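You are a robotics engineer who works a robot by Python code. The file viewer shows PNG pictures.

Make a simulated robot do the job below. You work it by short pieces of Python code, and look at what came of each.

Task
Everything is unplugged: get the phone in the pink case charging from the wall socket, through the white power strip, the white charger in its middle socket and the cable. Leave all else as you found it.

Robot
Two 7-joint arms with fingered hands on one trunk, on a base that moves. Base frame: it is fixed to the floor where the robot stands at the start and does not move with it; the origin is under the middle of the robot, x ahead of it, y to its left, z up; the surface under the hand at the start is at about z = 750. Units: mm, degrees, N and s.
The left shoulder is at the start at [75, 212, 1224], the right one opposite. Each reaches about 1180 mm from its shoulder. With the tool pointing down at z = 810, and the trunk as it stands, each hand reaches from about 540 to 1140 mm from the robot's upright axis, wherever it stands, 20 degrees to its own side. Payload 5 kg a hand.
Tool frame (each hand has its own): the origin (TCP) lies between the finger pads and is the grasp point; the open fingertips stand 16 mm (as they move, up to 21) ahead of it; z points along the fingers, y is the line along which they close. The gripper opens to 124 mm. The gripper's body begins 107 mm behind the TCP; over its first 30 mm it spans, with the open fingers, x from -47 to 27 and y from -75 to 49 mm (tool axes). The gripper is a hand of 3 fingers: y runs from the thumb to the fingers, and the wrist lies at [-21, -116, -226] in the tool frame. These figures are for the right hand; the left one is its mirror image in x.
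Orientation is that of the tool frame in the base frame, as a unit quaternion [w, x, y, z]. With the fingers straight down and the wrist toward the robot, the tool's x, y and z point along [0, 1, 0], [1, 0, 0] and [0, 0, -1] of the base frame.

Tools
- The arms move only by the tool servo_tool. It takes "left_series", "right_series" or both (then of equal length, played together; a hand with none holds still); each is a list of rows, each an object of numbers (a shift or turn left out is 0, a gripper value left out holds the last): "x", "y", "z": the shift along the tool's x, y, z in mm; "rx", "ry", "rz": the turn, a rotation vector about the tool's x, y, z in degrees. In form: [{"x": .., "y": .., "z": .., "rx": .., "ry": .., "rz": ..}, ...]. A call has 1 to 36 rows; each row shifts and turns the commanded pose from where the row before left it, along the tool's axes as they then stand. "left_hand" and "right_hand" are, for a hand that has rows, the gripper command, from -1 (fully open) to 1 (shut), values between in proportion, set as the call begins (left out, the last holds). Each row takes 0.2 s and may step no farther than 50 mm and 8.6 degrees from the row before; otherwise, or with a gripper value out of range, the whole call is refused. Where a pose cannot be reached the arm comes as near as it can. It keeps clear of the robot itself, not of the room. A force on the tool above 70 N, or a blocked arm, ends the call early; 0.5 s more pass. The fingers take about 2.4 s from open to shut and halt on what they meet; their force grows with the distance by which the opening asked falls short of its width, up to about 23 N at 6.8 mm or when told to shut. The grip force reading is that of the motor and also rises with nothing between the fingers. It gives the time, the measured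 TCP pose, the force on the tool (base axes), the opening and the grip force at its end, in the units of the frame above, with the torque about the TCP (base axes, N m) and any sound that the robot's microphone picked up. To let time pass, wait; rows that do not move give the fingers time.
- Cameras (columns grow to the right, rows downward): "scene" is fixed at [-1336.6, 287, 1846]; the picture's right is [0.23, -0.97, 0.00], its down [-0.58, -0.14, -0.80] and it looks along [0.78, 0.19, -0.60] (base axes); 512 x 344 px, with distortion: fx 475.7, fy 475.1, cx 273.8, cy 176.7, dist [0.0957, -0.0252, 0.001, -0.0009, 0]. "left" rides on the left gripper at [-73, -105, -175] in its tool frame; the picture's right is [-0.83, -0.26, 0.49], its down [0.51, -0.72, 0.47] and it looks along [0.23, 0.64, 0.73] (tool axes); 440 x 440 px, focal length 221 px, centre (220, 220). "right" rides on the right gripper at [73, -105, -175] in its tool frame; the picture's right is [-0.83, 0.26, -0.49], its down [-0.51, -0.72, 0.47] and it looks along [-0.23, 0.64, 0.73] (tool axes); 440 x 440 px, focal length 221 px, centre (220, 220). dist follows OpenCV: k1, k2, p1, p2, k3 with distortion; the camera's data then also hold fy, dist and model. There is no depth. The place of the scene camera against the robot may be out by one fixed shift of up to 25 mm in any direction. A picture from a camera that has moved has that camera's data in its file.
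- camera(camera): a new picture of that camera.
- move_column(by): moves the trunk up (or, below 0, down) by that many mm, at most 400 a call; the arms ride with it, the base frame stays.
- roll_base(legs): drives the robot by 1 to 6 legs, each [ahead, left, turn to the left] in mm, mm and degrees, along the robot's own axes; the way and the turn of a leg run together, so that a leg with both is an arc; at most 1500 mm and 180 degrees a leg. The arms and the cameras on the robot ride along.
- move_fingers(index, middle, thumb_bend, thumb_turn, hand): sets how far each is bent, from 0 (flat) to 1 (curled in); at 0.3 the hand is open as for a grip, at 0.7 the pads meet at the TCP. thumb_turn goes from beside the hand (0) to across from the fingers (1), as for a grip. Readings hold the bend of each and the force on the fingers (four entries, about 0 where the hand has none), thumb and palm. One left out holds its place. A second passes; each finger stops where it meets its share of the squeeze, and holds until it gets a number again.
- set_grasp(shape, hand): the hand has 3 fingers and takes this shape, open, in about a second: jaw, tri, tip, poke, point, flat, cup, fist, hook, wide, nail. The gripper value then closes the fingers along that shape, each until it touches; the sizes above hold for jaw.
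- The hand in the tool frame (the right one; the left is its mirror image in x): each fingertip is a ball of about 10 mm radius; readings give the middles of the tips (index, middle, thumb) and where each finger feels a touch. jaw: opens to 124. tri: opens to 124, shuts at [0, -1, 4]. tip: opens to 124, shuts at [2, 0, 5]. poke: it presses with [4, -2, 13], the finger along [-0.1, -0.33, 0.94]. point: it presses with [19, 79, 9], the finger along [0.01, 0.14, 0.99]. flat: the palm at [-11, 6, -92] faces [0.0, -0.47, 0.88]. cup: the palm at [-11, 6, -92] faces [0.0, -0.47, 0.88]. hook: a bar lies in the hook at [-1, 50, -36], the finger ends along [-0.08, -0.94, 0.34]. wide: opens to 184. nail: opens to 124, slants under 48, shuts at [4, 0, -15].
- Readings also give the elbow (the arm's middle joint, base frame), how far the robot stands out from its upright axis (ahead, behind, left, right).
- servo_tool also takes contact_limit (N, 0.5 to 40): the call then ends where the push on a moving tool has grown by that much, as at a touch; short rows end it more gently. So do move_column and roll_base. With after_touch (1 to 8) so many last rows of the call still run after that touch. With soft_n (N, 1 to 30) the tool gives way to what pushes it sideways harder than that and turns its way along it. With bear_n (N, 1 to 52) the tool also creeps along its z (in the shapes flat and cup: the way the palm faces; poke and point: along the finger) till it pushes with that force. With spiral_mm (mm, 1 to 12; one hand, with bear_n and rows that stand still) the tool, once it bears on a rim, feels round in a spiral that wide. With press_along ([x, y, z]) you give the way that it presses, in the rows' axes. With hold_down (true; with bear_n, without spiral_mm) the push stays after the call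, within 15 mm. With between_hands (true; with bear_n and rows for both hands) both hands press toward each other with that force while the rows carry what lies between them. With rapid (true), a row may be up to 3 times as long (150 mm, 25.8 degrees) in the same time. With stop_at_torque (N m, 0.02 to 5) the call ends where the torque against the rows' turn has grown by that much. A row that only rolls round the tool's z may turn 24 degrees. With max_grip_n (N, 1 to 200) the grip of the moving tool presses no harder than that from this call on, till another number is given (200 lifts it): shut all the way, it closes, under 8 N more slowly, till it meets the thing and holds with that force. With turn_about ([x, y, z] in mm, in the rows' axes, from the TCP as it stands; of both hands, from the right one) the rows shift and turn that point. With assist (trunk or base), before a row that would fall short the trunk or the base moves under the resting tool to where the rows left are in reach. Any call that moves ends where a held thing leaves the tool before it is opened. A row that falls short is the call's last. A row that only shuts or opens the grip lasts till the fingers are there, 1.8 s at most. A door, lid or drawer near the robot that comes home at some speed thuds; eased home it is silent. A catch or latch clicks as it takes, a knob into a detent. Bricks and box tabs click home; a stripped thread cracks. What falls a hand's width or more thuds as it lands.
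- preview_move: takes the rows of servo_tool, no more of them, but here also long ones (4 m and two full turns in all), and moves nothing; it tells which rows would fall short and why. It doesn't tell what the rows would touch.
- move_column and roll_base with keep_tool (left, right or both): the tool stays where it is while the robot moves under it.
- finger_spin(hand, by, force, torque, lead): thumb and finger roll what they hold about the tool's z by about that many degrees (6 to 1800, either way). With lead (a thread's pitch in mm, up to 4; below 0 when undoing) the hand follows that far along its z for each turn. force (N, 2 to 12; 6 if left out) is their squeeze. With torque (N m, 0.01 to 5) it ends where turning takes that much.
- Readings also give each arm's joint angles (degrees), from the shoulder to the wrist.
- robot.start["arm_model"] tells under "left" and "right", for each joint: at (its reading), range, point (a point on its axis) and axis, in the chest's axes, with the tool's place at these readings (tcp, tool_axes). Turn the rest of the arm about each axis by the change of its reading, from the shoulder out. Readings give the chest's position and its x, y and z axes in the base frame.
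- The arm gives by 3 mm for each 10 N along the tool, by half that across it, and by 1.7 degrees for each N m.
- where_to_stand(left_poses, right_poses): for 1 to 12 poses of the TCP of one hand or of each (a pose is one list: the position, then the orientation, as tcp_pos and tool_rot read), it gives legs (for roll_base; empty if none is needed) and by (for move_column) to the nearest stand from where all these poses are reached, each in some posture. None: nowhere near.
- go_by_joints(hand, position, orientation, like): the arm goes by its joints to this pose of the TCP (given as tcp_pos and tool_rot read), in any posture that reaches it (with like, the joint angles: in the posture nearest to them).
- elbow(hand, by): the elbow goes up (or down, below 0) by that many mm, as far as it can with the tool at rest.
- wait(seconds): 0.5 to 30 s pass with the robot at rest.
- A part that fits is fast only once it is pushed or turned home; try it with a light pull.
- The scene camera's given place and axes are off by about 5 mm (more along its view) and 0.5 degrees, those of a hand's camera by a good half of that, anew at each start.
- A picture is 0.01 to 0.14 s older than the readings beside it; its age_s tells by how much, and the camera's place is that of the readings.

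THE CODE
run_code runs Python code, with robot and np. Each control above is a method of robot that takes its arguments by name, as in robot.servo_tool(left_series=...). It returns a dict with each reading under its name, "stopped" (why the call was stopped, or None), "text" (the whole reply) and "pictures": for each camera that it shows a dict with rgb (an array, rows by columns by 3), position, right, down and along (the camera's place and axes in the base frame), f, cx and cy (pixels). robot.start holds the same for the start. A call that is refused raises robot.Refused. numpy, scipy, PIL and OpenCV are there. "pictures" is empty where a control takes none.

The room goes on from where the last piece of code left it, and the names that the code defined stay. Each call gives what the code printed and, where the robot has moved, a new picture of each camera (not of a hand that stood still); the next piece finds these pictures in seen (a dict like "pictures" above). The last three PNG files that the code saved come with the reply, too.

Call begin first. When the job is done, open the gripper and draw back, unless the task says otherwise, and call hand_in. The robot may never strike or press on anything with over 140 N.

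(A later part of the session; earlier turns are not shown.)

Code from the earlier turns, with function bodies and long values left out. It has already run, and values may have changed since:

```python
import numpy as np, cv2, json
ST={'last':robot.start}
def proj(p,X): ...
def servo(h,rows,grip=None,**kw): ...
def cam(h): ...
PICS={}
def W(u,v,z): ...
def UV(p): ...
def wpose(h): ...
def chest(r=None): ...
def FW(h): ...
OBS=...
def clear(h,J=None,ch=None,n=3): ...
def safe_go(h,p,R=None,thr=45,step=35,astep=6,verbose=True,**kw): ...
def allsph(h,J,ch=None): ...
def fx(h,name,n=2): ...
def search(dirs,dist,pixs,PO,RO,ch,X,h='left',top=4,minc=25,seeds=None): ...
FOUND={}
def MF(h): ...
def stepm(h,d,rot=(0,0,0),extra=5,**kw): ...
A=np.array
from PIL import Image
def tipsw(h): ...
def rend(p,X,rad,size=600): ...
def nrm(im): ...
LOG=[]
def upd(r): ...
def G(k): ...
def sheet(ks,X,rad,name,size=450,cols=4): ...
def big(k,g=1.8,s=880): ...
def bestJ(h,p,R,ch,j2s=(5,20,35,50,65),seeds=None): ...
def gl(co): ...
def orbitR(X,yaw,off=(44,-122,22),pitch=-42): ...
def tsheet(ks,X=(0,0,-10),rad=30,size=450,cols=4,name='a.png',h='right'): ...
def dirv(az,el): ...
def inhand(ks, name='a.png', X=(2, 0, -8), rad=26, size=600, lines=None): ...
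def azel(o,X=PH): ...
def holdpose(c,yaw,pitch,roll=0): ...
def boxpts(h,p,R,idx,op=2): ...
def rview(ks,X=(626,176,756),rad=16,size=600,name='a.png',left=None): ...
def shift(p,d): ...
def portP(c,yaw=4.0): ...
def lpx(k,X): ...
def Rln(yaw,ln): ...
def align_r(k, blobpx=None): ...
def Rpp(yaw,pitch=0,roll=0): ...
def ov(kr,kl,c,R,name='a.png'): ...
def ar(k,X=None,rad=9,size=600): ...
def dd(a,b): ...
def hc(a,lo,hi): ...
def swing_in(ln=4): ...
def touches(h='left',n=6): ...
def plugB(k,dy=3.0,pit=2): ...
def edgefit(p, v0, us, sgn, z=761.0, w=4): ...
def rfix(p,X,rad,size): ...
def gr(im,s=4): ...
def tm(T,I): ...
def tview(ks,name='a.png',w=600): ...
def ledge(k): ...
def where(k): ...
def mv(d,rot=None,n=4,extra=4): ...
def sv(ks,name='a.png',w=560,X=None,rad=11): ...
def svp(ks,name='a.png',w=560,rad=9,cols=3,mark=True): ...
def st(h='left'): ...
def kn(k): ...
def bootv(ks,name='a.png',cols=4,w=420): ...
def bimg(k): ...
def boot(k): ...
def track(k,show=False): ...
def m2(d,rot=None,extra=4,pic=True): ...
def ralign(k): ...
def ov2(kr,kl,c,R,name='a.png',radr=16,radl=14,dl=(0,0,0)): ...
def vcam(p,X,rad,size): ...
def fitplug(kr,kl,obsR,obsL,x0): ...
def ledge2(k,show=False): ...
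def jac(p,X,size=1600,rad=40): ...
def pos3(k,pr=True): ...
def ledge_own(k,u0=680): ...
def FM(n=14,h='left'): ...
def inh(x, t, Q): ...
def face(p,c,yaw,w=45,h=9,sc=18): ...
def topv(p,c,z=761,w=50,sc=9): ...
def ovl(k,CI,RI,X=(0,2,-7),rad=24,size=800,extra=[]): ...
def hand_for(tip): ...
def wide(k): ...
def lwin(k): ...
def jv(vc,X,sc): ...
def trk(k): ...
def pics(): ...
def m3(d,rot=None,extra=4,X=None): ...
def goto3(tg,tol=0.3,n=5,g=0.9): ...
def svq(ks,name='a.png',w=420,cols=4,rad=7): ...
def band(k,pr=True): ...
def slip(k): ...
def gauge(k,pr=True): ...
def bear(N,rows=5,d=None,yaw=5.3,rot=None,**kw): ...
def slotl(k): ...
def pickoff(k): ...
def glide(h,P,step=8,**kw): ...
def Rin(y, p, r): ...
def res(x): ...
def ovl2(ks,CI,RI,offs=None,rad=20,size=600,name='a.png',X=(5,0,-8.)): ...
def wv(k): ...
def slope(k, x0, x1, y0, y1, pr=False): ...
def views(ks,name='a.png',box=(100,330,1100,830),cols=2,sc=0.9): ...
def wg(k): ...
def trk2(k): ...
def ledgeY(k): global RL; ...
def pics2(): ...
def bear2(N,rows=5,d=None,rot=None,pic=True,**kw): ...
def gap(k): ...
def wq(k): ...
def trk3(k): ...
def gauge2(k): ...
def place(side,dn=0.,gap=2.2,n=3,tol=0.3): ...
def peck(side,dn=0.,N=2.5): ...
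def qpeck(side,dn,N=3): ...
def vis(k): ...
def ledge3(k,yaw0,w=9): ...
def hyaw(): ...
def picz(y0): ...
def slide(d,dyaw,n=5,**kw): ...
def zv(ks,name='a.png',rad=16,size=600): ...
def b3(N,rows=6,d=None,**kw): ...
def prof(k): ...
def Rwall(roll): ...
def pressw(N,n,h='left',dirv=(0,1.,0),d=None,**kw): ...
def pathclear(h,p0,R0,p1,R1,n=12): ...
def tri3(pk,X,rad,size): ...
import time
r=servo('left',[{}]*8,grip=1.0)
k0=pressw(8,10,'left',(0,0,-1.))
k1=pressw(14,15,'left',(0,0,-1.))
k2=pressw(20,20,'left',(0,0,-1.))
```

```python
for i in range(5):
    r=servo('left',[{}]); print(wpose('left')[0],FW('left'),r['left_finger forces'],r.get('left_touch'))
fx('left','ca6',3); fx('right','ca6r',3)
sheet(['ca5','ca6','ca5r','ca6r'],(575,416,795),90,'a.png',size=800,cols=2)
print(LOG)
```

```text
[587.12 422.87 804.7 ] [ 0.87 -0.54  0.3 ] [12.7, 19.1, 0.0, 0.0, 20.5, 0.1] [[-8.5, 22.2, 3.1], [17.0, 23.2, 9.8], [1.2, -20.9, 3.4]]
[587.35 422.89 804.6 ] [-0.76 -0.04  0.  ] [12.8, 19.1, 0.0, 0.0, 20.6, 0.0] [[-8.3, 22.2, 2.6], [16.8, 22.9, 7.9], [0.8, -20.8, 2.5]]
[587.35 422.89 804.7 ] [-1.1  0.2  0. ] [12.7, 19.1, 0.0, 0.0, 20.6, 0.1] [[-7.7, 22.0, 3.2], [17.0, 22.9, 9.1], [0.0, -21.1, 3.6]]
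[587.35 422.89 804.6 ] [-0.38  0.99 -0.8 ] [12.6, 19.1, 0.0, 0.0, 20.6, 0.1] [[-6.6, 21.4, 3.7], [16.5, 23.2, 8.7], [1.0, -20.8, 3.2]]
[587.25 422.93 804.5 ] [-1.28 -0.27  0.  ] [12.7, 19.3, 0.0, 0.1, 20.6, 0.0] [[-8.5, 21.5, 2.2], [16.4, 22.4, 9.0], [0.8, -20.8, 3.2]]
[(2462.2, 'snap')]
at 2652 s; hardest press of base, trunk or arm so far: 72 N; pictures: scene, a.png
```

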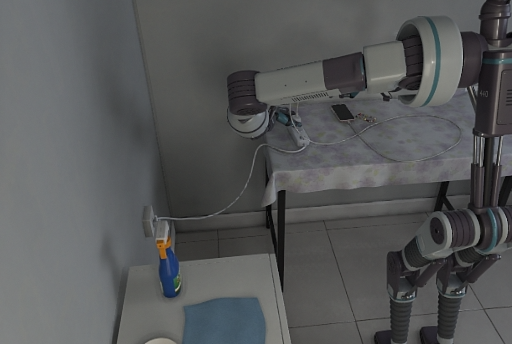

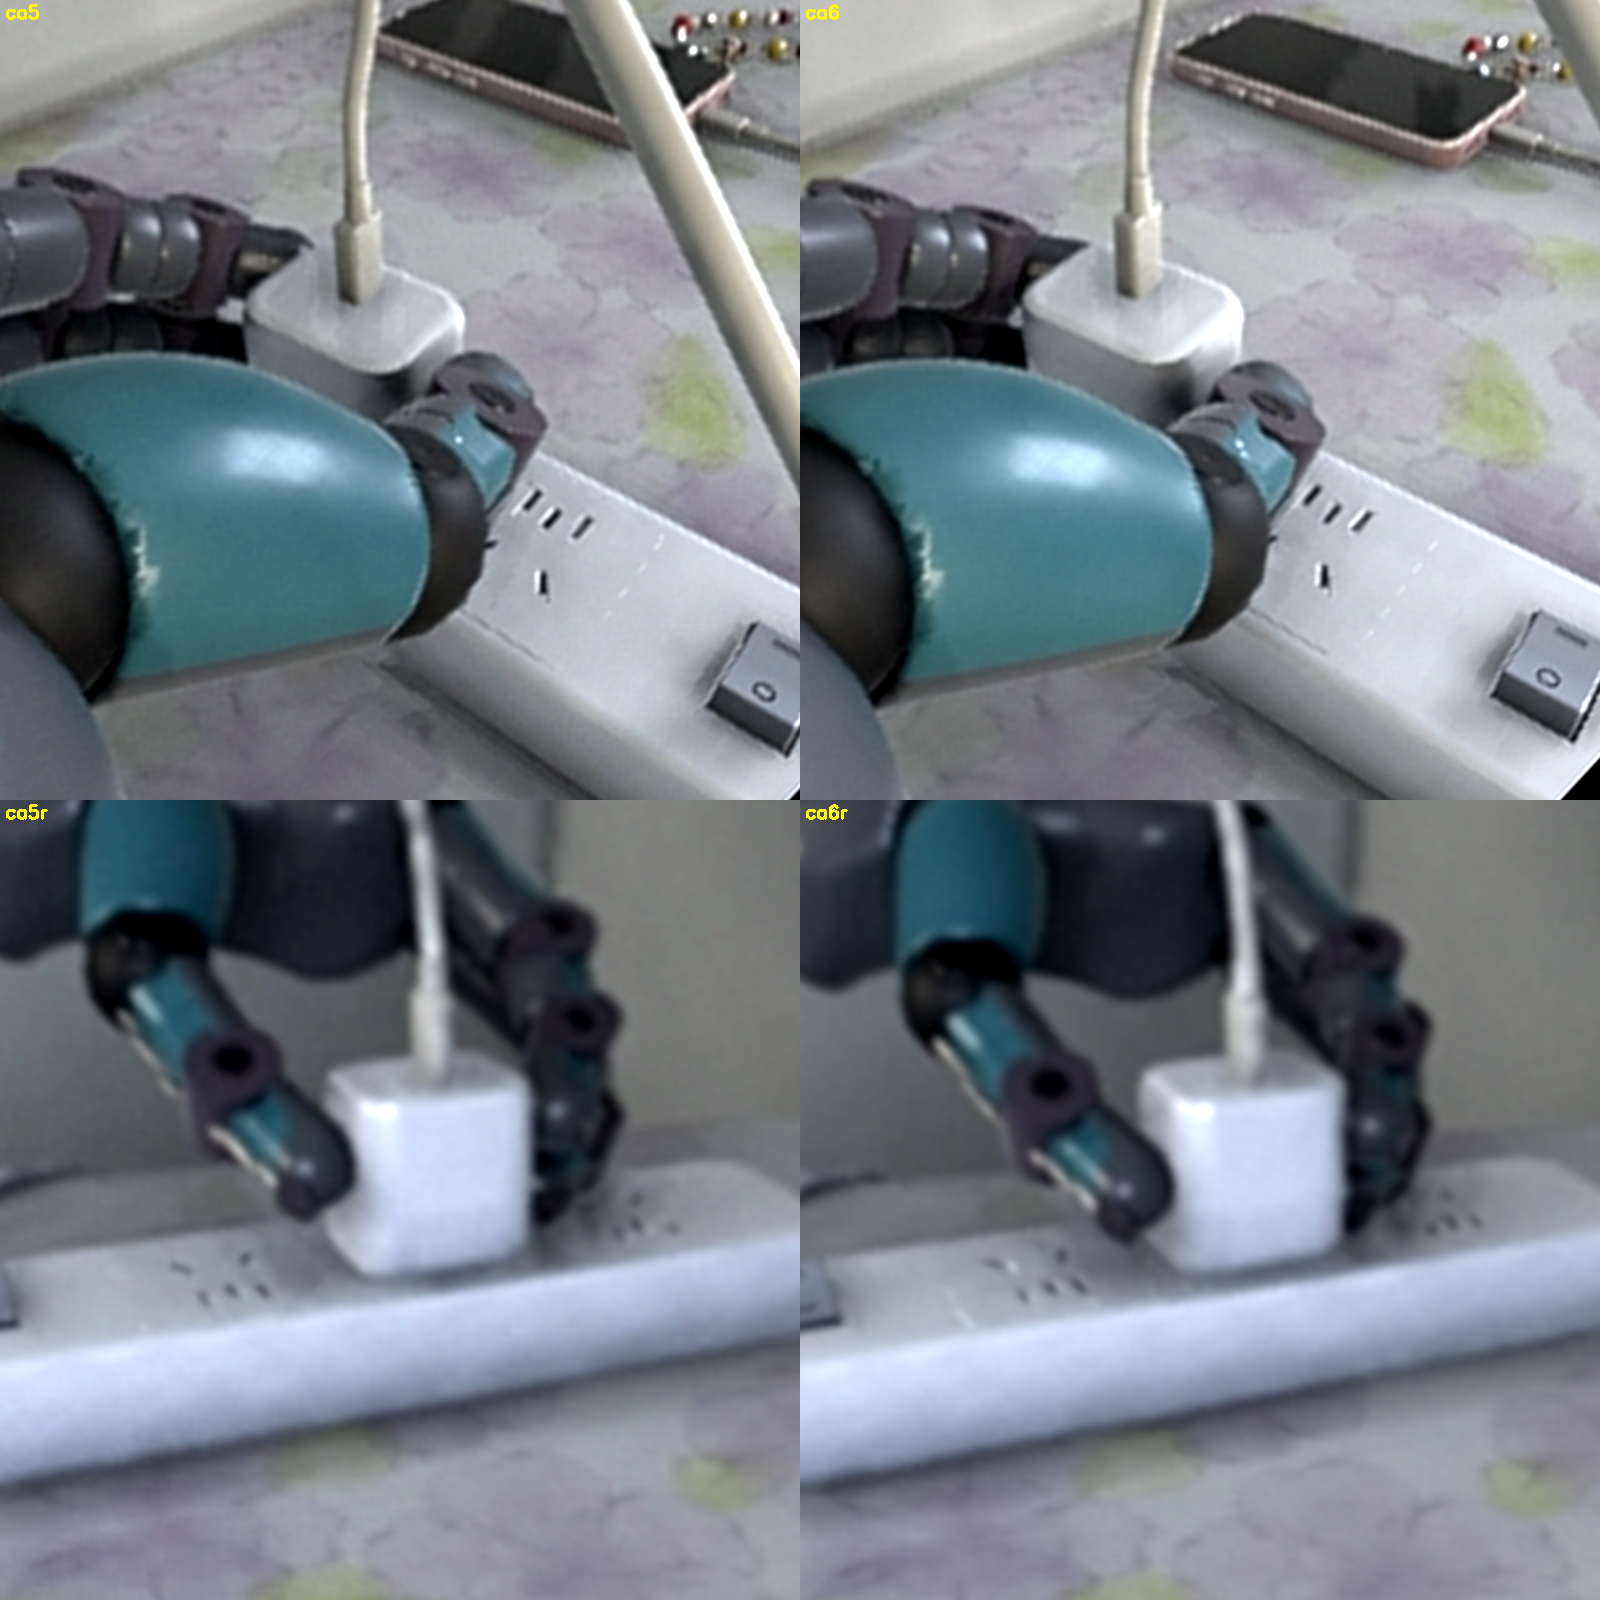

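```python
r=servo('left',[{}]*5,grip=0.1); print(r['left_width'],MF('left'))
stepm('left',(0,0,6),extra=3)
print(OBS)
```

```text
55.6 [-0.2   0.14  1.3 ]
[587.69 423.83 809.  ] F [0.24 0.4  0.13] M [0.04, 0.01, -0.02] 55.8  
{'table': ([300, -555, 660], [840, 562, 752]), 'flap': ([245, 535, 600], [320, 620, 745]), 'leg': ([315, 515, 0], [365, 560, 700]), 'cab': ([-1100, 595, 0], [-165, 1050, 812]), 'bottle': ([-315, 865, 800], [-205, 950, 1075]), 'lwall': ([-2000, 1045, 0], [900, 1200, 2500]), 'bwall': ([842, -2000, 0], [1000, 1200, 2500]), 'floor': ([-3000, -3000, -100], [3000, 3000, 0]), 'strip': ([500, 330, 750], [725, 450, 783]), 'charger': ([600, 368, 750], [655, 420, 850]), 'arc': ([440, 320, 750], [645, 460, 938]), 'phone': ([630, 138, 750], [792, 235, 762]), 'mains1': ([205, 930, 590], [265, 1020, 660]), 'mains2': ([240, 780, 580], [340, 930, 660]), 'mains3': ([300, 540, 590], [480, 780, 770]), 'socket': ([160, 990, 585], [255, 1045, 680])}
at 2655 s; hardest press of base, trunk or arm so far: 72 N; pictures: scene, left
```

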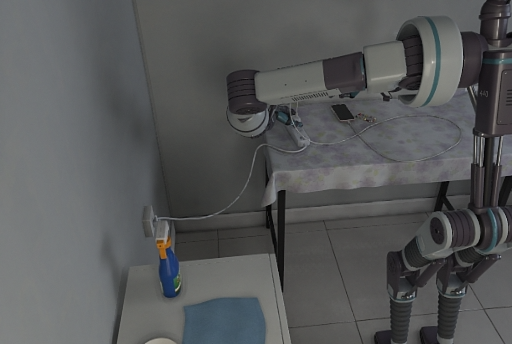

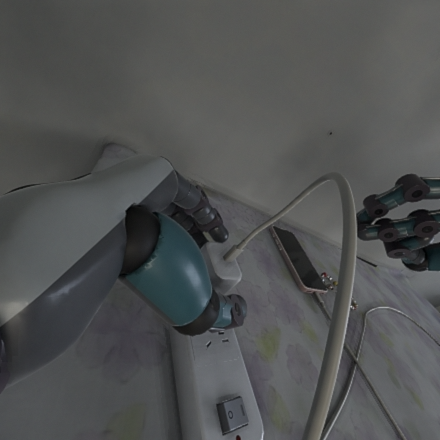

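```python
OBS['strip']=([455,365,750],[690,465,783]); OBS['charger']=([560,398,750],[612,440,850]); OBS['arc']=([390,350,750],[600,470,938])
ch=chest()
PO,RO=allsph('left',ST['last']['left_joint angles'],ch)
X=A([587,405,783.])
JR=ST['last']['right_joint angles']; print(JR)
dirs={'a':(0.15,-1,0.05),'b':(-0.3,-1,0.05),'c':(-0.8,-1,0.05),'d':(-1,-0.6,0.05)}
seeds=[JR,[50,20,-40,80,120,40,-40],[50,20,-30,80,60,-60,20],[60,20,-60,80,-60,20,0]]
t0=time.time()
for dist in (130,180):
    print('dist',dist)
    search(dirs,dist,[(60,220),(220,60),(380,220),(220,380),(90,90),(350,90),(350,350)],PO,RO,ch,X,h='right',top=3,minc=8,seeds=seeds)
    for k in list(dirs): FOUND[k+str(dist)]=FOUND[k]
print(time.time()-t0)
```

```text
[85.0, 22.1, -95.3, 89.3, 31.4, 9.2, 24.1]
dist 130
a 3
   14 38 (90, 90) 135 [744. 443. 820.] z [0.6, 0.65, -0.47] y [-0.24, 0.71, 0.67] [ 77. -10. -90.  38.  26.  28.  -1.] [ 388.  -97. 1043.]
   14 38 (90, 90) 135 [744. 443. 820.] z [0.6, 0.65, -0.47] y [-0.24, 0.71, 0.67] [ 77. -10. -90.  39.  26.  28.  -2.] [ 389.  -99. 1043.]
   8 45 (90, 90) 120 [729. 443. 861.] z [0.69, 0.67, -0.28] y [-0.41, 0.68, 0.61] [ 76.  -7. -90.  46.  34.  31. -23.] [ 392. -124. 1037.]
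b 1
   10 42 (90, 90) 135 [749. 370. 798.] z [0.75, 0.34, -0.56] y [0.18, 0.71, 0.68] [ 72.  -1. -90.  60. 112.  26. -82.] [ 379. -172. 1008.]
   10 42 (90, 90) 135 [749. 370. 798.] z [0.75, 0.34, -0.56] y [0.18, 0.71, 0.68] [ 73.  -1. -90.  60. 113.  26. -82.] [ 380. -172. 1009.]
c 1
   11 35 (90, 90) 135 [724. 311. 780.] z [0.78, 0.08, -0.62] y [0.49, 0.54, 0.68] [ 68.   1. -90.  69. -46. -51.  82.] [ 356. -185.  980.]
   11 35 (90, 90) 135 [724. 311. 780.] z [0.78, 0.08, -0.62] y [0.49, 0.54, 0.68] [ 68.   1. -90.  69. 134.  51. -98.] [ 357. -186.  981.]
d 0
dist 180
a 4
   10 47 (90, 90) 120 [736. 394. 863.] z [0.69, 0.67, -0.28] y [-0.41, 0.68, 0.61] [ 77.  -0. -90.  53.  34.  31. -23.] [ 399. -175. 1036.]
   10 48 (90, 90) 120 [736. 394. 863.] z [0.69, 0.67, -0.28] y [-0.41, 0.68, 0.61] [ 77.  -0. -90.  53.  34.  31. -23.] [ 400. -176. 1036.]
   9 40 (90, 90) 135 [752. 394. 823.] z [0.6, 0.65, -0.47] y [-0.24, 0.71, 0.67] [ 77.  -3. -90.  46.  27.  27.  -2.] [ 399. -152. 1040.]
b 3
   16 54 (90, 90) 120 [726. 327. 843.] z [0.87, 0.32, -0.38] y [0.0, 0.76, 0.65] [ 61.   5. -72.  73.  97.  20. -99.] [ 319. -222.  942.]
   16 54 (90, 90) 120 [726. 327. 843.] z [0.87, 0.32, -0.38] y [0.0, 0.76, 0.65] [ 72.   7. -90.  73. 107.  32. -93.] [ 376. -235. 1002.]
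   16 44 (90, 90) 135 [734. 323. 801.] z [0.75, 0.34, -0.56] y [0.18, 0.71, 0.68] [ 63.   5. -76.  69. -68. -19.  84.] [ 334. -221.  956.]
c 3
   14 48 (90, 90) 120 [690. 277. 824.] z [0.89, -0.0, -0.46] y [0.35, 0.65, 0.67] [ 56.   5. -76.  81. -61. -47.  61.] [ 287. -221.  917.]
   14 48 (90, 90) 120 [690. 277. 824.] z [0.89, -0.0, -0.46] y [0.35, 0.65, 0.67] [  67.    6.  -90.   81.  127.   57. -111.] [ 347. -232.  970.]
   13 37 (90, 90) 135 [693. 272. 782.] z [0.78, 0.08, -0.62] y [0.49, 0.54, 0.68] [ 54.   5. -73.  79. -53. -44.  68.] [ 279. -222.  911.]
d 3
   14 45 (90, 90) 120 [640. 246. 807.] z [0.8, -0.27, -0.53] y [0.6, 0.43, 0.68] [ 62.   1. -90.  82. -49. -81.  67.] [ 318. -191.  943.]
   14 45 (90, 90) 120 [640. 246. 807.] z [0.8, -0.27, -0.53] y [0.6, 0.43, 0.68] [  62.    2.  -90.   82.  131.   81. -113.] [ 319. -192.  943.]
   14 34 (90, 90) 105 [636. 256. 849.] z [0.87, -0.36, -0.35] y [0.5, 0.58, 0.64] [ 62.  -0. -90.  82. -56. -82.  54.] [ 318. -178.  943.]
19.654788970947266
at 2655 s; hardest press of base, trunk or arm so far: 72 N; pictures: none, as the robot has not moved
```

```python
o=FOUND['a180'][0]; pg,Rg=o[5],o[6]
p,R=wpose('right')
p1=pg+A([0,0,45.])
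print(pathclear('right',p,R,p1,Rg), pathclear('right',p1,Rg,pg+A([0,0,12.]),Rg))
safe_go('right',p1,Rg,thr=30,step=25,astep=5,contact_limit=6)
fx('right','cb1',2); fx('left','cb1l',2)
Image.fromarray(np.hstack([big('cb1l',1.4),big('cb1',1.4)])).save('a.png')
```

```text
(17, 'arc', np.float64(0.64)) (22, 'phone', np.float64(1.0))
right uvz [736.1  393.71 907.3 ] F [-0.05 -0.41 -0.1 ] M [0.0, 0.01, 0.02] w 39.4 g 0.1 stop: None
    err [-0.13  0.11 -0.81] [ 0.04  0.18 -0.13] J [72.4, 1.4, -76.5, 59.9, 10.9, 22.9, -8.6] elbow [ 385.65 -191.75 1009.3 ]
    clear [(32, 'arc', 'hand'), (54, 'phone', 'cam'), (63, 'table', 'cam')] worst arm 94 arm-arm (171, 'hand', 'hand')
at 2664 s; hardest press of base, trunk or arm so far: 72 N; pictures: scene, right, a.png
```

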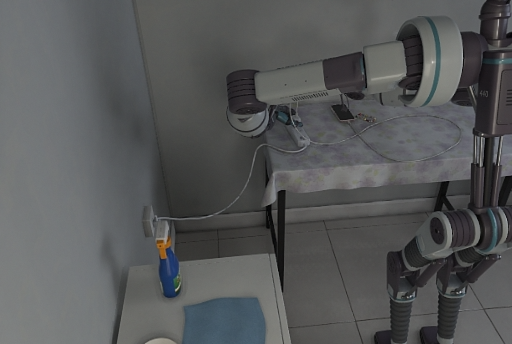

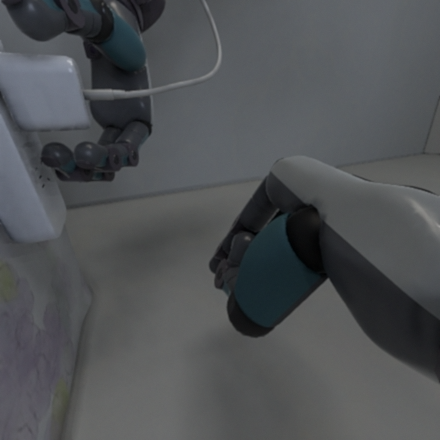

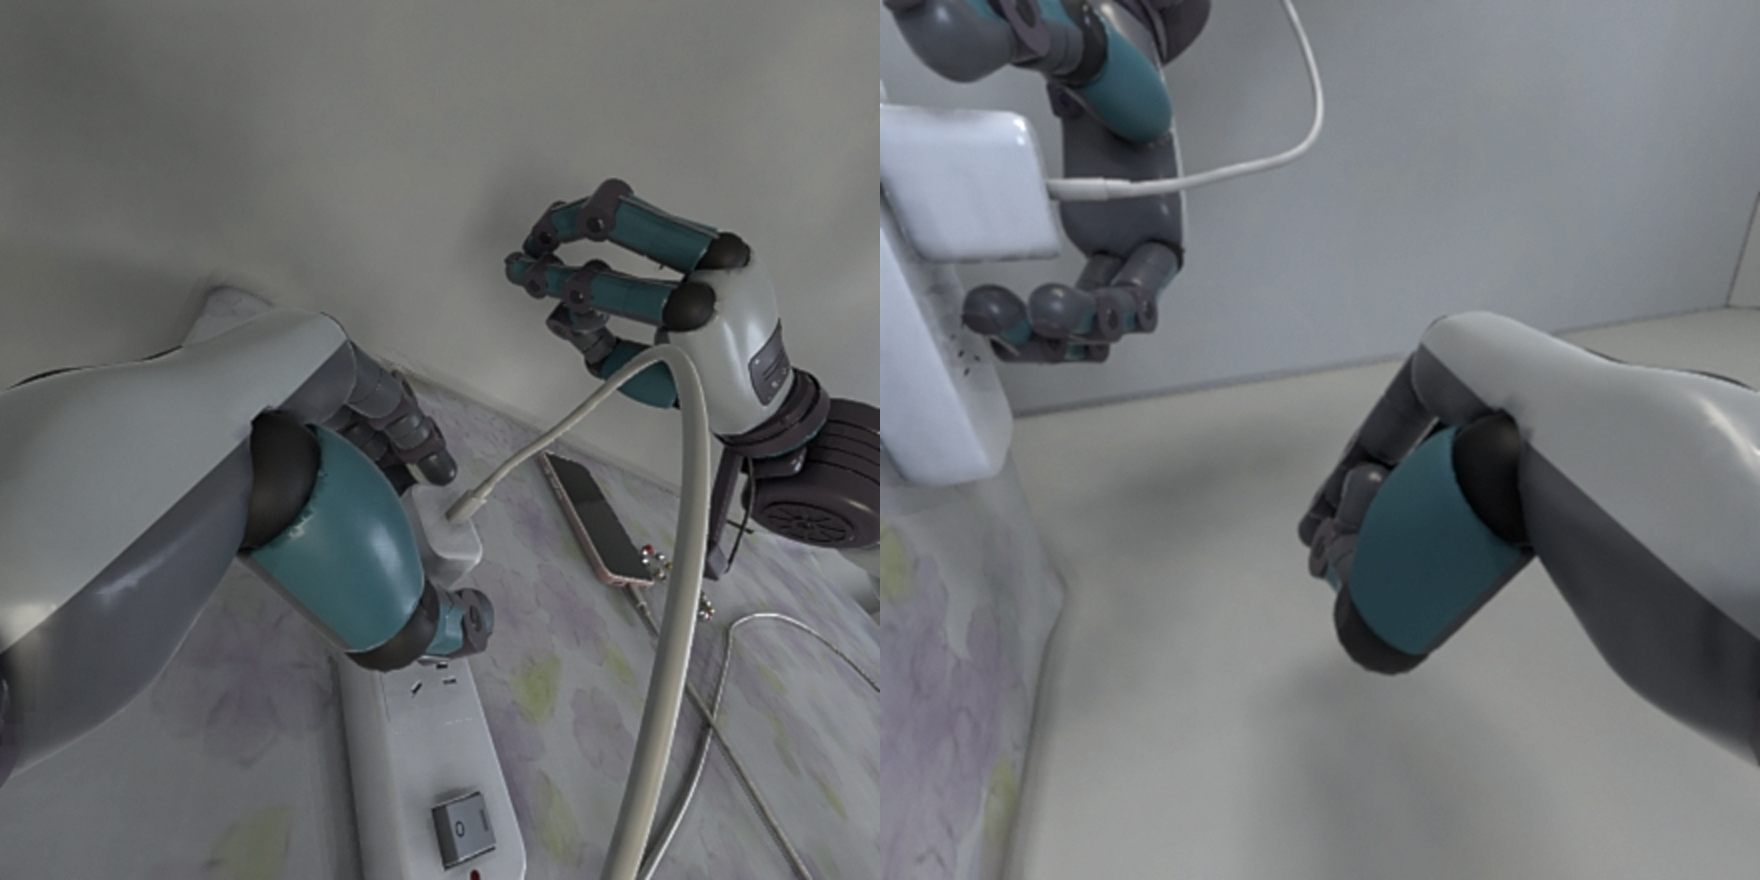

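```python
p,R=wpose('right')
glide('right',p+A([-8,35,-20.]),step=8,contact_limit=3)
print(UV(cam('right')['position']),clear('right'))
p,R=wpose('right')
glide('right',p+A([0,0,-22.]),step=5,contact_limit=2.5)
fx('right','cb2',4); fx('left','cb2l',2)
print(UV(G('cb2')['position']),clear('right'))
im,e=rend(G('cb2'),(587,412,803),45,900); print(e)
Image.fromarray(np.hstack([cv2.resize(big('cb2l',1.4),(900,900)),nrm(im)])).save('a.png')
```

```text
right [728.34 429.35 889.  ] [ 0.11  0.25 -0.1 ] 39.4 
[605.93 262.88 819.5 ] [(9, 'arc', 'hand'), (43, 'phone', 'cam'), (43, 'table', 'cam')]
right [728.13 428.79 867.  ] [-0.13 -0.03 -0.26] 39.4 
[604.7  263.32 796.71] [(8, 'arc', 'hand'), (21, 'table', 'cam'), (26, 'phone', 'cam')]
-2.4048114195668457
at 2669 s; hardest press of base, trunk or arm so far: 72 N; pictures: scene, right, a.png
```

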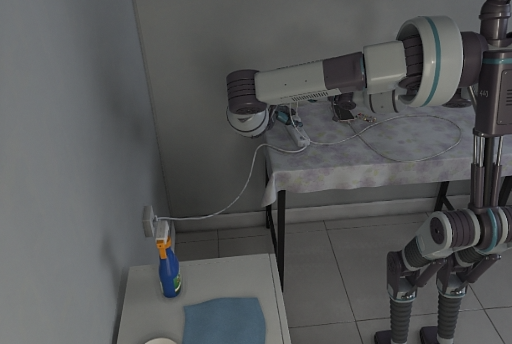

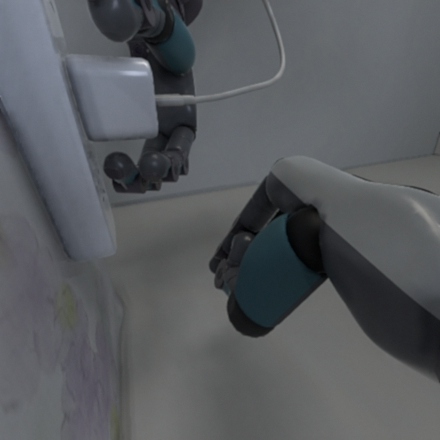

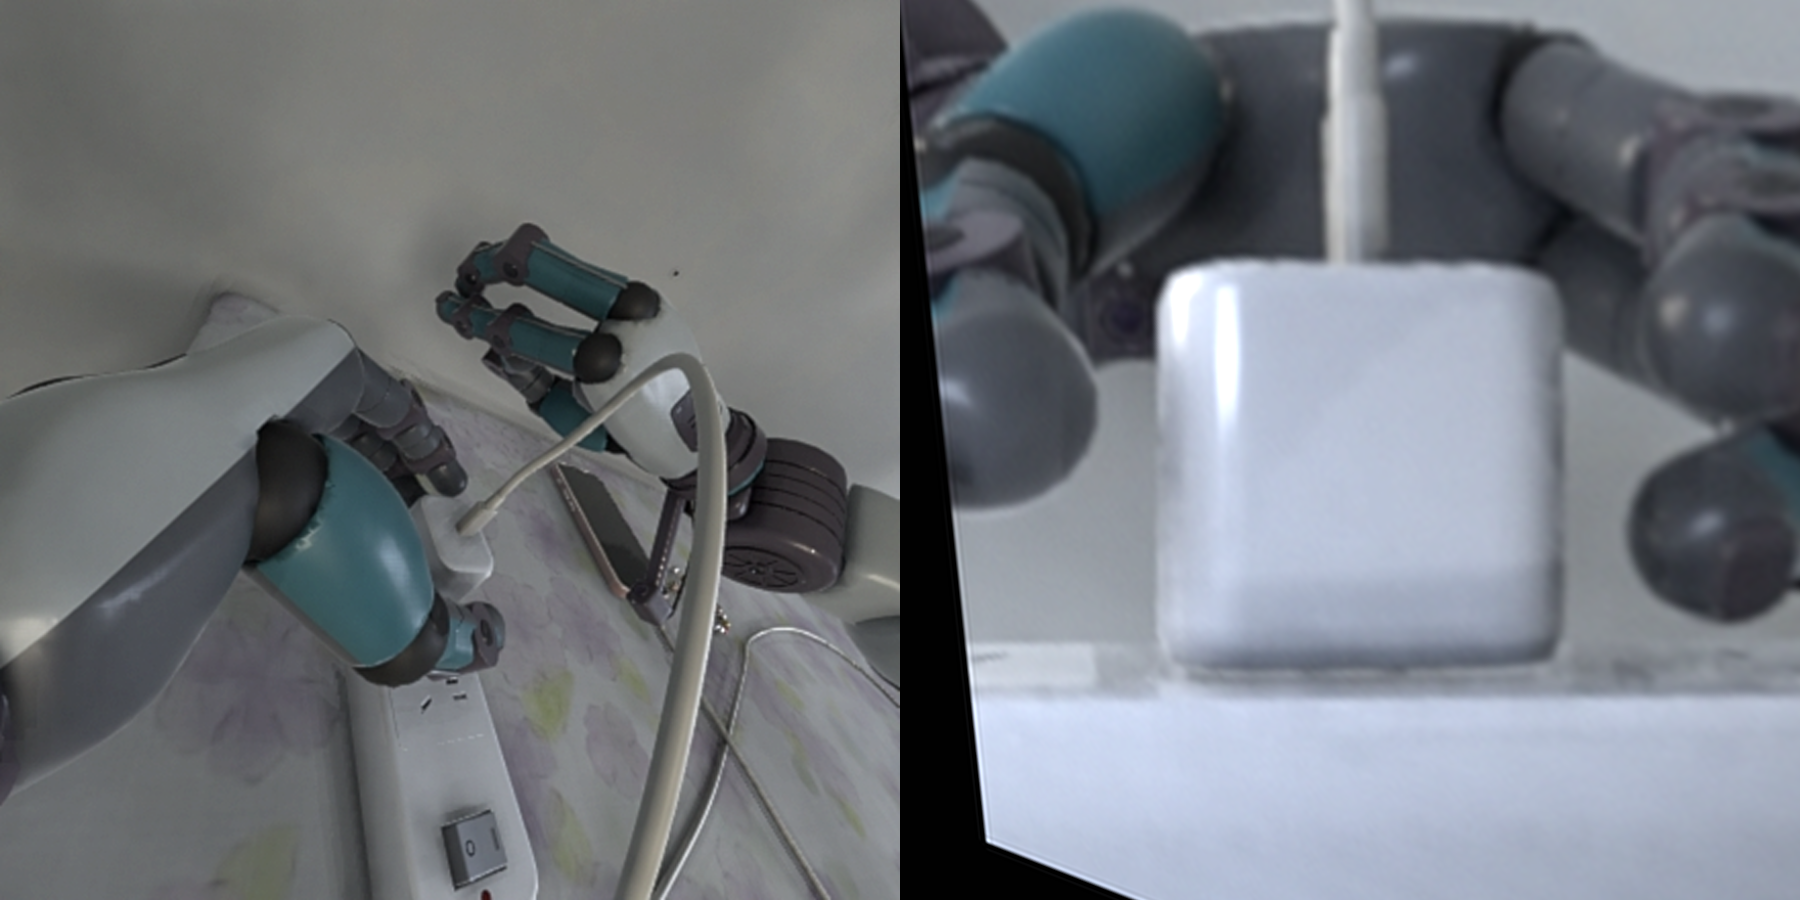

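```python
p,R=wpose('right')
glide('right',p+A([0,0,-13.]),step=3,contact_limit=2)
fx('right','cb3',6)
print(UV(G('cb3')['position']),clear('right'))
im,e=rend(G('cb3'),(587,412,790),30,1200); print(e)
Image.fromarray(nrm(im)).save('a.png')
```

```text
right [728.67 429.65 854.2 ] [ 0.09 -0.19 -0.13] 39.4 
[604.8  263.97 783.49] [(7, 'table', 'cam'), (9, 'arc', 'hand'), (18, 'phone', 'cam')]
-2.4992336799346315
at 2671 s; hardest press of base, trunk or arm so far: 72 N; pictures: scene, right, a.png
```

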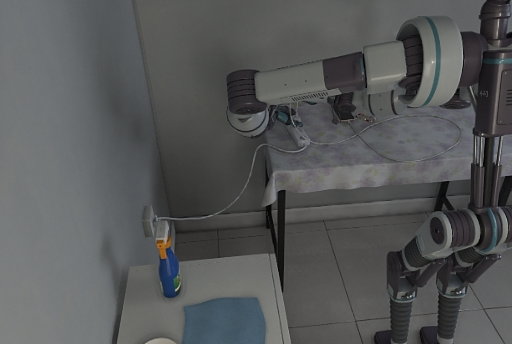

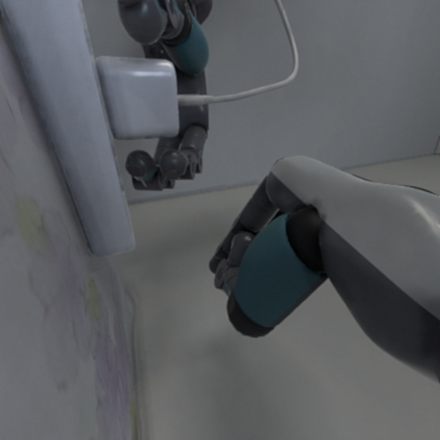

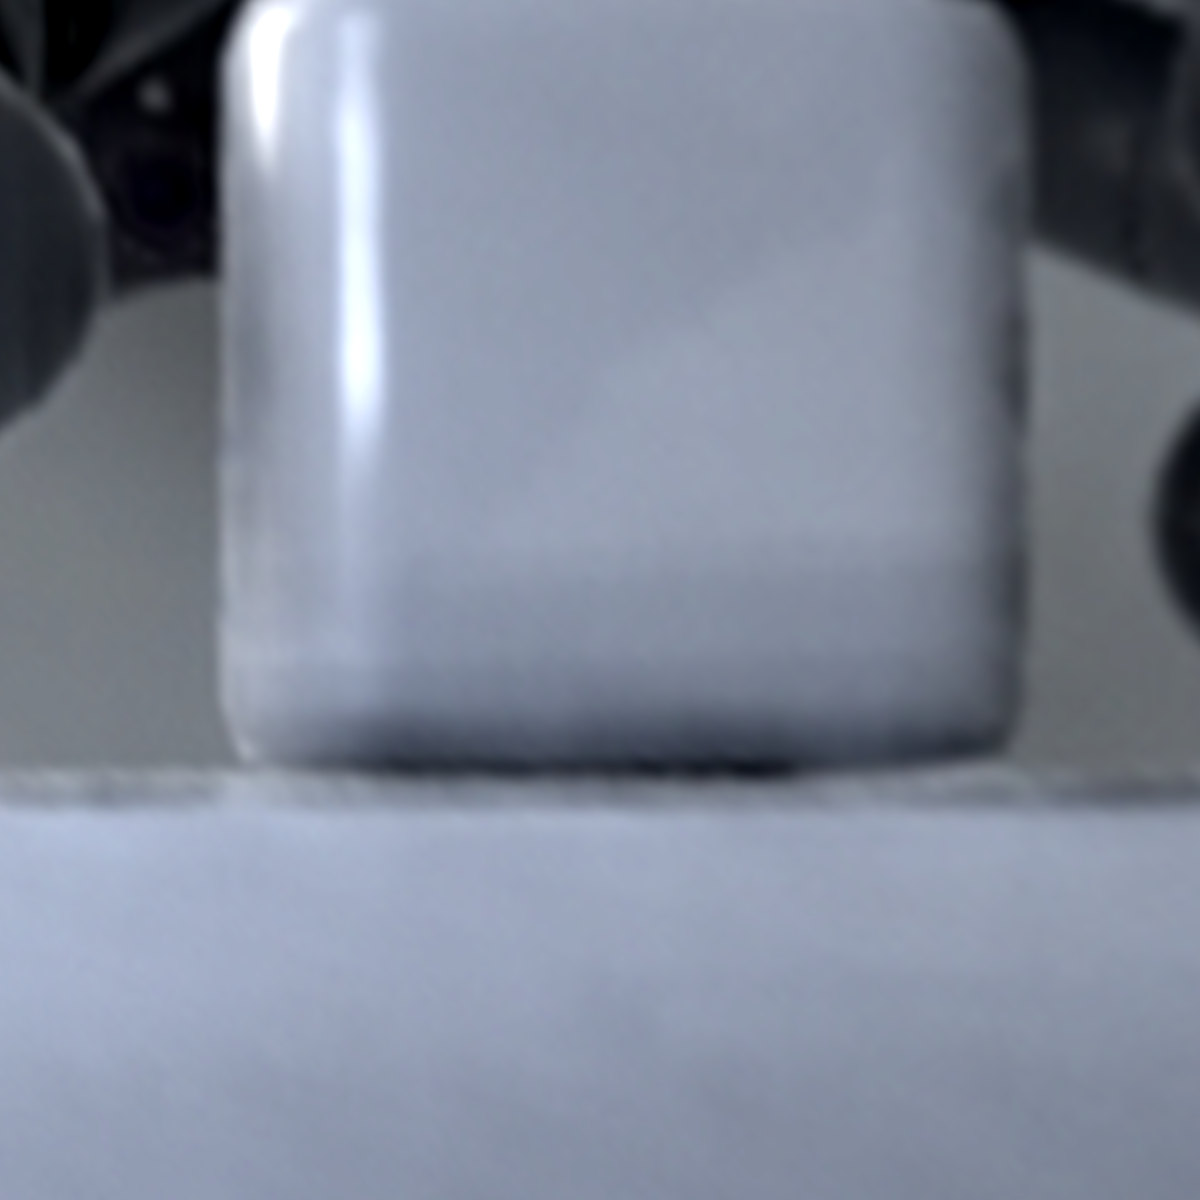

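```python
p,R=wpose('right')
glide('right',p+A([0,0,38.]),step=8)
p,R=wpose('right')
glide('right',p+A([0,12,0.]),step=6,contact_limit=2)
fx('right','cb4',6)
print(UV(G('cb4')['position']),clear('right'))
im,e=rend(G('cb4'),(587,418,828),25,1200); print(e)
Image.fromarray(nrm(im)).save('a.png')
```

```text
right [729.35 428.33 891.2 ] [-0.25 -0.13 -0.11] 39.4 
right [728.48 441.78 891.5 ] [-0.08  0.21  0.06] 39.4 
[604.48 275.78 821.46] [(7, 'arc', 'hand'), (46, 'table', 'cam'), (50, 'charger', 'hand')]
-2.6120379024103406
at 2674 s; hardest press of base, trunk or arm so far: 72 N; pictures: scene, right, a.png
```

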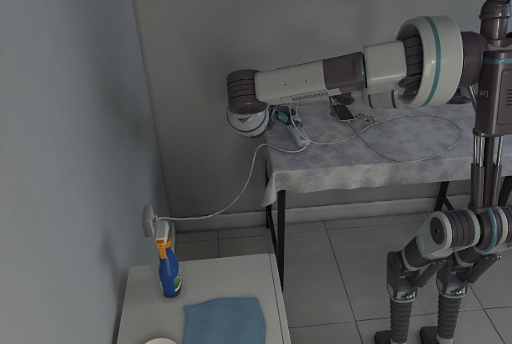

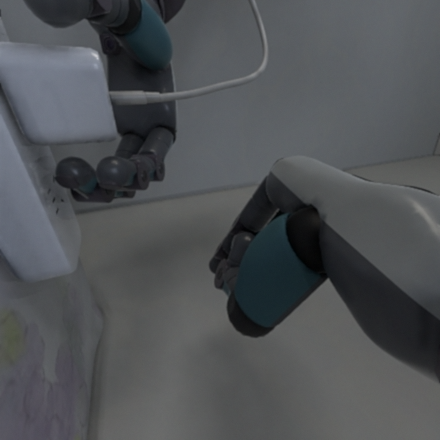

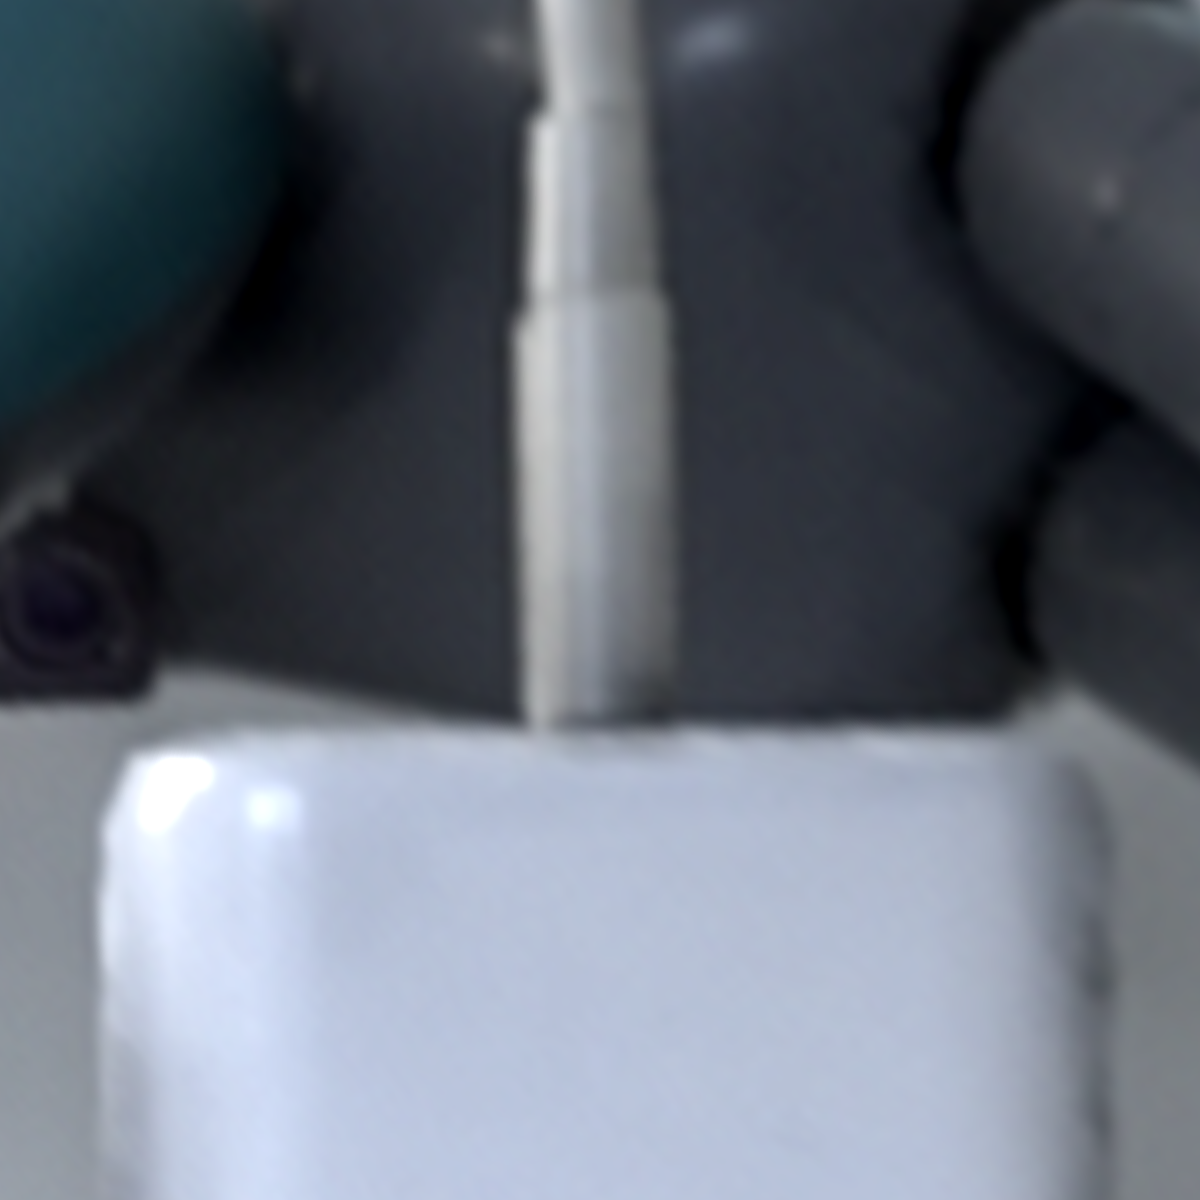

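```python
ims=[]
for i,dz in enumerate((3,6)):
    p,R=wpose('right'); glide('right',p+A([0,0,dz]),step=8)
    fx('right','cb%d'%(5+i),8); im,e=rend(G('cb%d'%(5+i)),(587,418,828),15,900); ims.append(nrm(im)); print(UV(G('cb%d'%(5+i))['position']))
Image.fromarray(np.hstack(ims)).save('a.png')
```

```text
right [727.62 441.46 893.4 ] [-0.05 -0.15 -0.23] 39.4 
[604.24 275.24 822.88]
right [728.18 440.4  900.1 ] [-0.08 -0.17  0.15] 39.4 
[604.1  275.12 830.19]
at 2676 s; hardest press of base, trunk or arm so far: 72 N; pictures: scene, right, a.png
```

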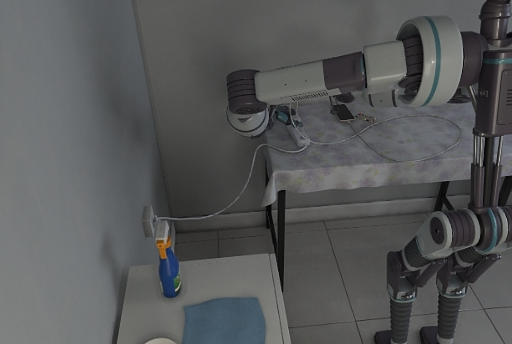

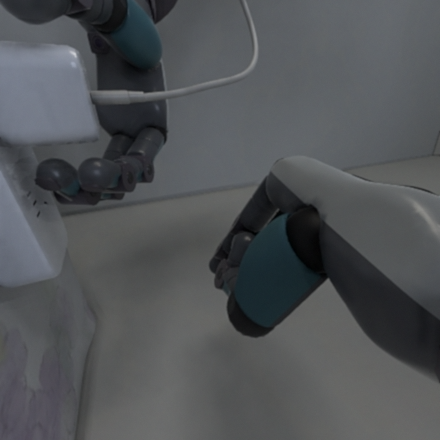

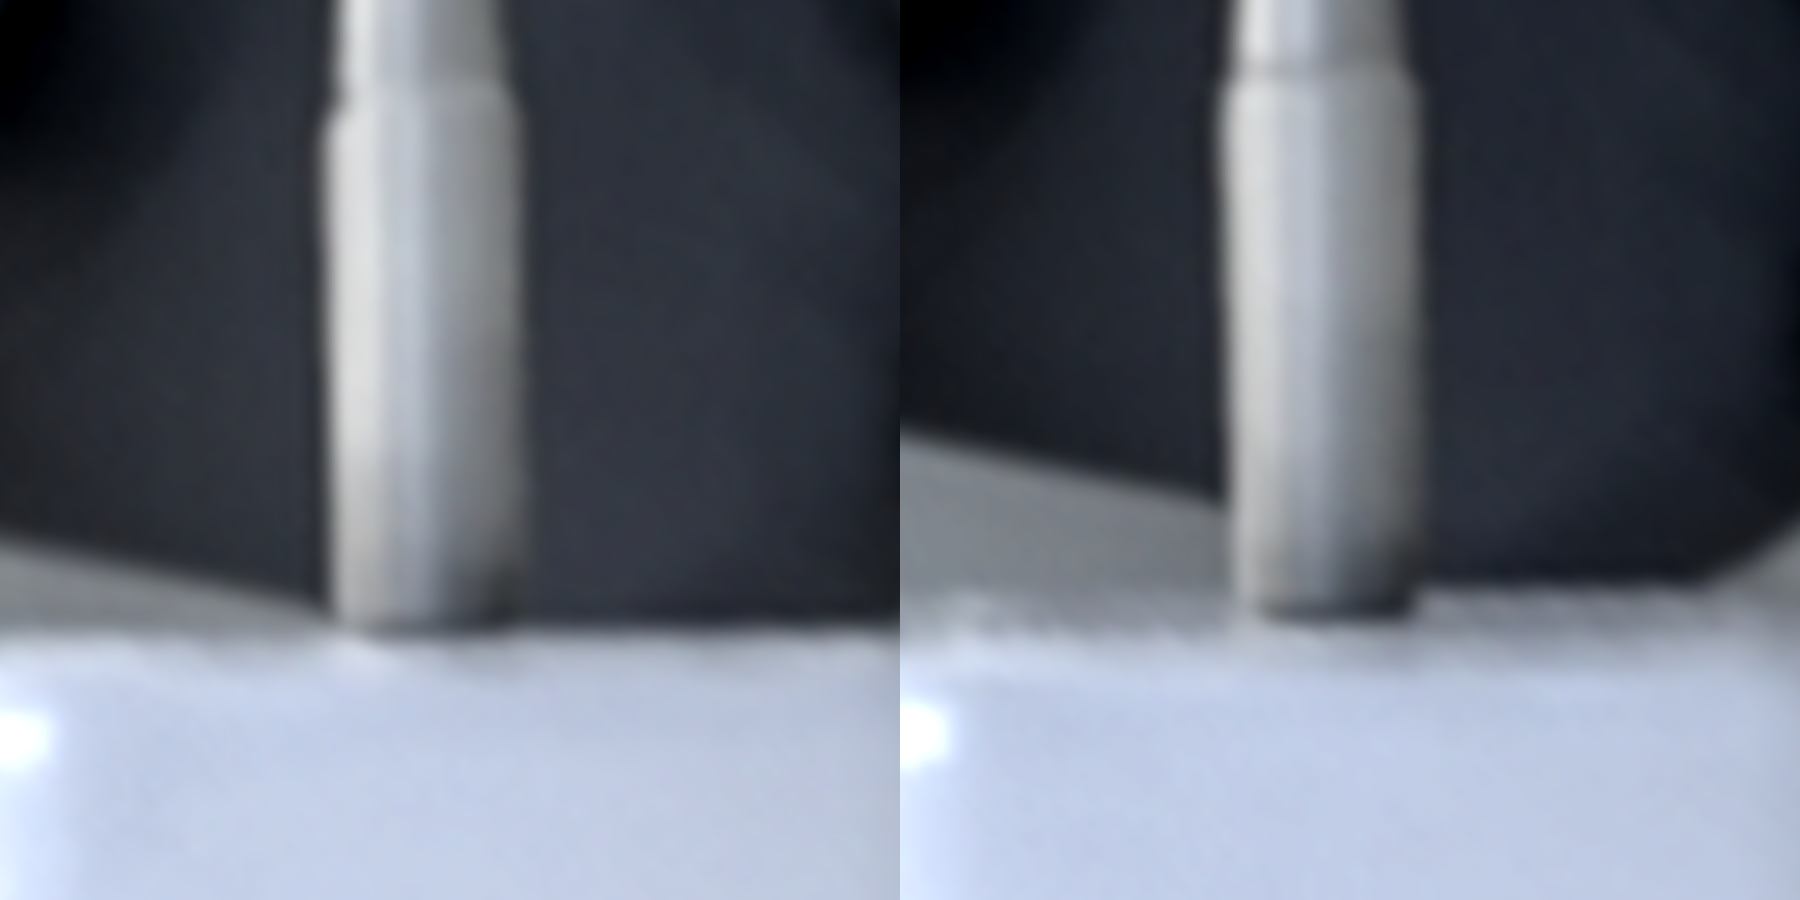

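```python
def vis(k,X):
    p=PICS[k]
    try:
        g=G(k); d=W(*X)-g['position']; 
        if d@g['along']<=0: return None
        q=proj(g,W(*X)); 
        if not(10<q[0]<g['rgb'].shape[1]-10 and 10<q[1]<g['rgb'].shape[0]-10): return None
        return np.linalg.norm(d)
    except Exception as e: return None
print(len(PICS))
print([(k,int(vis(k,(207,1020,630)))) for k in PICS if vis(k,(207,1020,630)) and vis(k,(207,1020,630))<330])
print([(k,int(vis(k,(490,403,783)))) for k in PICS if vis(k,(490,403,783)) and vis(k,(490,403,783))<260])
```

```text
928
[('u1', 306), ('u2', 274), ('w1r', 288), ('w2r', 290), ('w3r', 300), ('x0', 320), ('x1r', 281), ('y1r', 257), ('y2r', 246), ('y3l', 284), ('y3r', 243), ('y4l', 284), ('y4r', 241), ('y5l', 283), ('y5r', 247), ('y6l', 283), ('y6r', 252), ('y7l', 283), ('y7r', 244), ('y8l', 284), ('y11r', 231), ('y12r', 230), ('y13r', 227), ('y14r', 262), ('y15r', 250), ('y16r', 251), ('y17r', 247), ('y18r', 292), ('aa3', 322), ('aa4', 281), ('aa5', 291), ('aa6', 248), ('aa7', 248), ('aa8', 246), ('aa9', 247), ('aa10', 246), ('ab1', 122)]
[('s1', 211), ('k2', 250), ('t6', 236), ('t7', 238), ('kr2', 229), ('k3', 250), ('kr3', 225), ('kr4', 225), ('k8', 133), ('kr5', 226), ('kr6', 224), ('kr7', 221), ('kr8', 218), ('k15', 131), ('kr9', 220), ('kr10', 207), ('t8', 213), ('t9', 213), ('a1', 239), ('s2', 211), ('h24r', 218), ('h26r', 220), ('h27r', 215), ('h28r', 215), ('h29r', 215), ('h30r', 250), ('t21', 254), ('i5', 253), ('i6', 211), ('i7l', 211), ('q0', 211), ('q0r', 253), ('q1r', 240), ('q2r', 241), ('q3r', 240), ('q4r', 237), ('q5', 211), ('q5r', 231), ('q6', 212), ('s0', 211), ('s0r', 239), ('s1r', 236), ('s3l', 259), ('ca5', 210), ('aa11', 207), ('aa12', 207), ('aa13', 205), ('ca6', 205), ('cb1l', 211), ('cb2l', 211)]
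at 2676 s; hardest press of base, trunk or arm so far: 72 N; pictures: none, as the robot has not moved
```

```python
sheet(['u1','u2','w1r','y3l','y7l','y18r','aa3','ab1'],(207,1022,632),60,'a.png',size=480,cols=4)
ks=[k for k in PICS if vis(k,(490,403,783)) and vis(k,(490,403,783))<520]
print(ks)
sheet(ks[:4]+['k2','k8','t9','s2','q6','ca5','ca6','cb2l'],(490,403,783),50,'b.png',size=480,cols=4)
```

```text
['s1', 'p1', 'p2', 'p3', 'c1', 'c2', 'k0', 'kr', 'k2', 't6', 't7', 'kr2', 'k3', 'kr3', 'kr4', 'k8', 'kr5', 'kr6', 'kr7', 'kr8', 'k15', 'kr9', 'kr10', 'kr11', 't8', 't9', 'a1', 's2', 'd0', 'd7r', 'x1', 't10', 't11', 't12', 't13', 't14', 't15', 'c0', 'h24r', 'h26r', 'h27r', 'h28r', 'h29r', 'h30r', 'i3r', 'i4', 't21', 'i5', 'i6', 'i6r', 'i7l', 'i7r', 'q0', 'q0r', 'q1r', 'q2r', 'q3r', 'q4r', 'q5', 'q5r', 'q6', 'q6r', 's0', 's0r', 's1r', 's2r', 's3l', 's3r', 'v3', 'c0l', 't22', 'c1l', 'c4l', 'w17r', 'x2', 'x3', 'y0', 'y1', 'y2', 'y3', 'y4', 'y5', 'y6', 'y7', 'y8', 'y9', 'y10', 'y11', 'y12', 'y13', 'y14', 'y15', 'y16', 'y17', 'y18', 'y19', 'y20', 'y21', 'y22', 'y23', 'y24', 'y25', 'y26', 'y27', 'y28', 'y29', 'y30', 'y31', 'y32', 'y33', 'y34', 'y35', 'y36', 'y37', 'y38', 'y39', 'y40', 'y41', 'y42', 'y43', 'y44', 'y45', 'y46', 'y47', 'y48', 'y49', 'y50', 'y51', 'y52', 'y53', 'y54', 'y55', 'y56', 'y57', 'y58', 'y59', 'y60', 'y61', 'y62', 'y63', 'y64', 'y65', 'y66', 'y67', 'y68', 'y69', 'y70', 'y71', 'y72', 'y73', 'y74', 'y75', 'y76', 'y77', 'y78', 'y79', 'y80', 'y81', 'y82', 'y83', 'y84', 'y85', 'y86', 'y87', 'y88', 'y89', 'y90', 'z0', 'z1', 'z2', 'z3', 'z4', 'z5', 'z6', 'z7', 'z8', 'z9', 'z10', 'z11', 'z12', 'z13', 'z14', 'z15', 'z16', 'z17', 'z18', 'z19', 'z20', 'z21', 'z22', 'z23', 'z24', 'z25', 'z26', 'z27', 'z28', 'z29', 'z30', 'z31', 'z32', 'z33', 'z34', 'z35', 'z36',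 'z37', 'z38', 'z39', 'z40', 'z41', 'z42', 'z43', 'z44', 'z45', 'z46', 'z47', 'z48', 'z49', 'z50', 'z51', 'z52', 'z53', 'z54', 'z55', 'z56', 'z57', 'z58', 'z59', 'z60', 'z61', 'z62', 'z63', 'z64', 'z65', 'z66', 'z67', 'aa1', 'aa2', 'aa7r', 'aa8r', 'aa9r', 'aa10r', 'ab2r', 'ab3r', 'ca1r', 'ca2r', 'ca3r', 'ca4r', 'ca5', 'ca5r', 'aa11', 'aa11r', 'aa12', 'aa12r', 'aa13', 'aa13r', 'ca6', 'ca6r', 'cb1l', 'cb2l']
at 2676 s; hardest press of base, trunk or arm so far: 72 N; pictures: a.png, b.png
```

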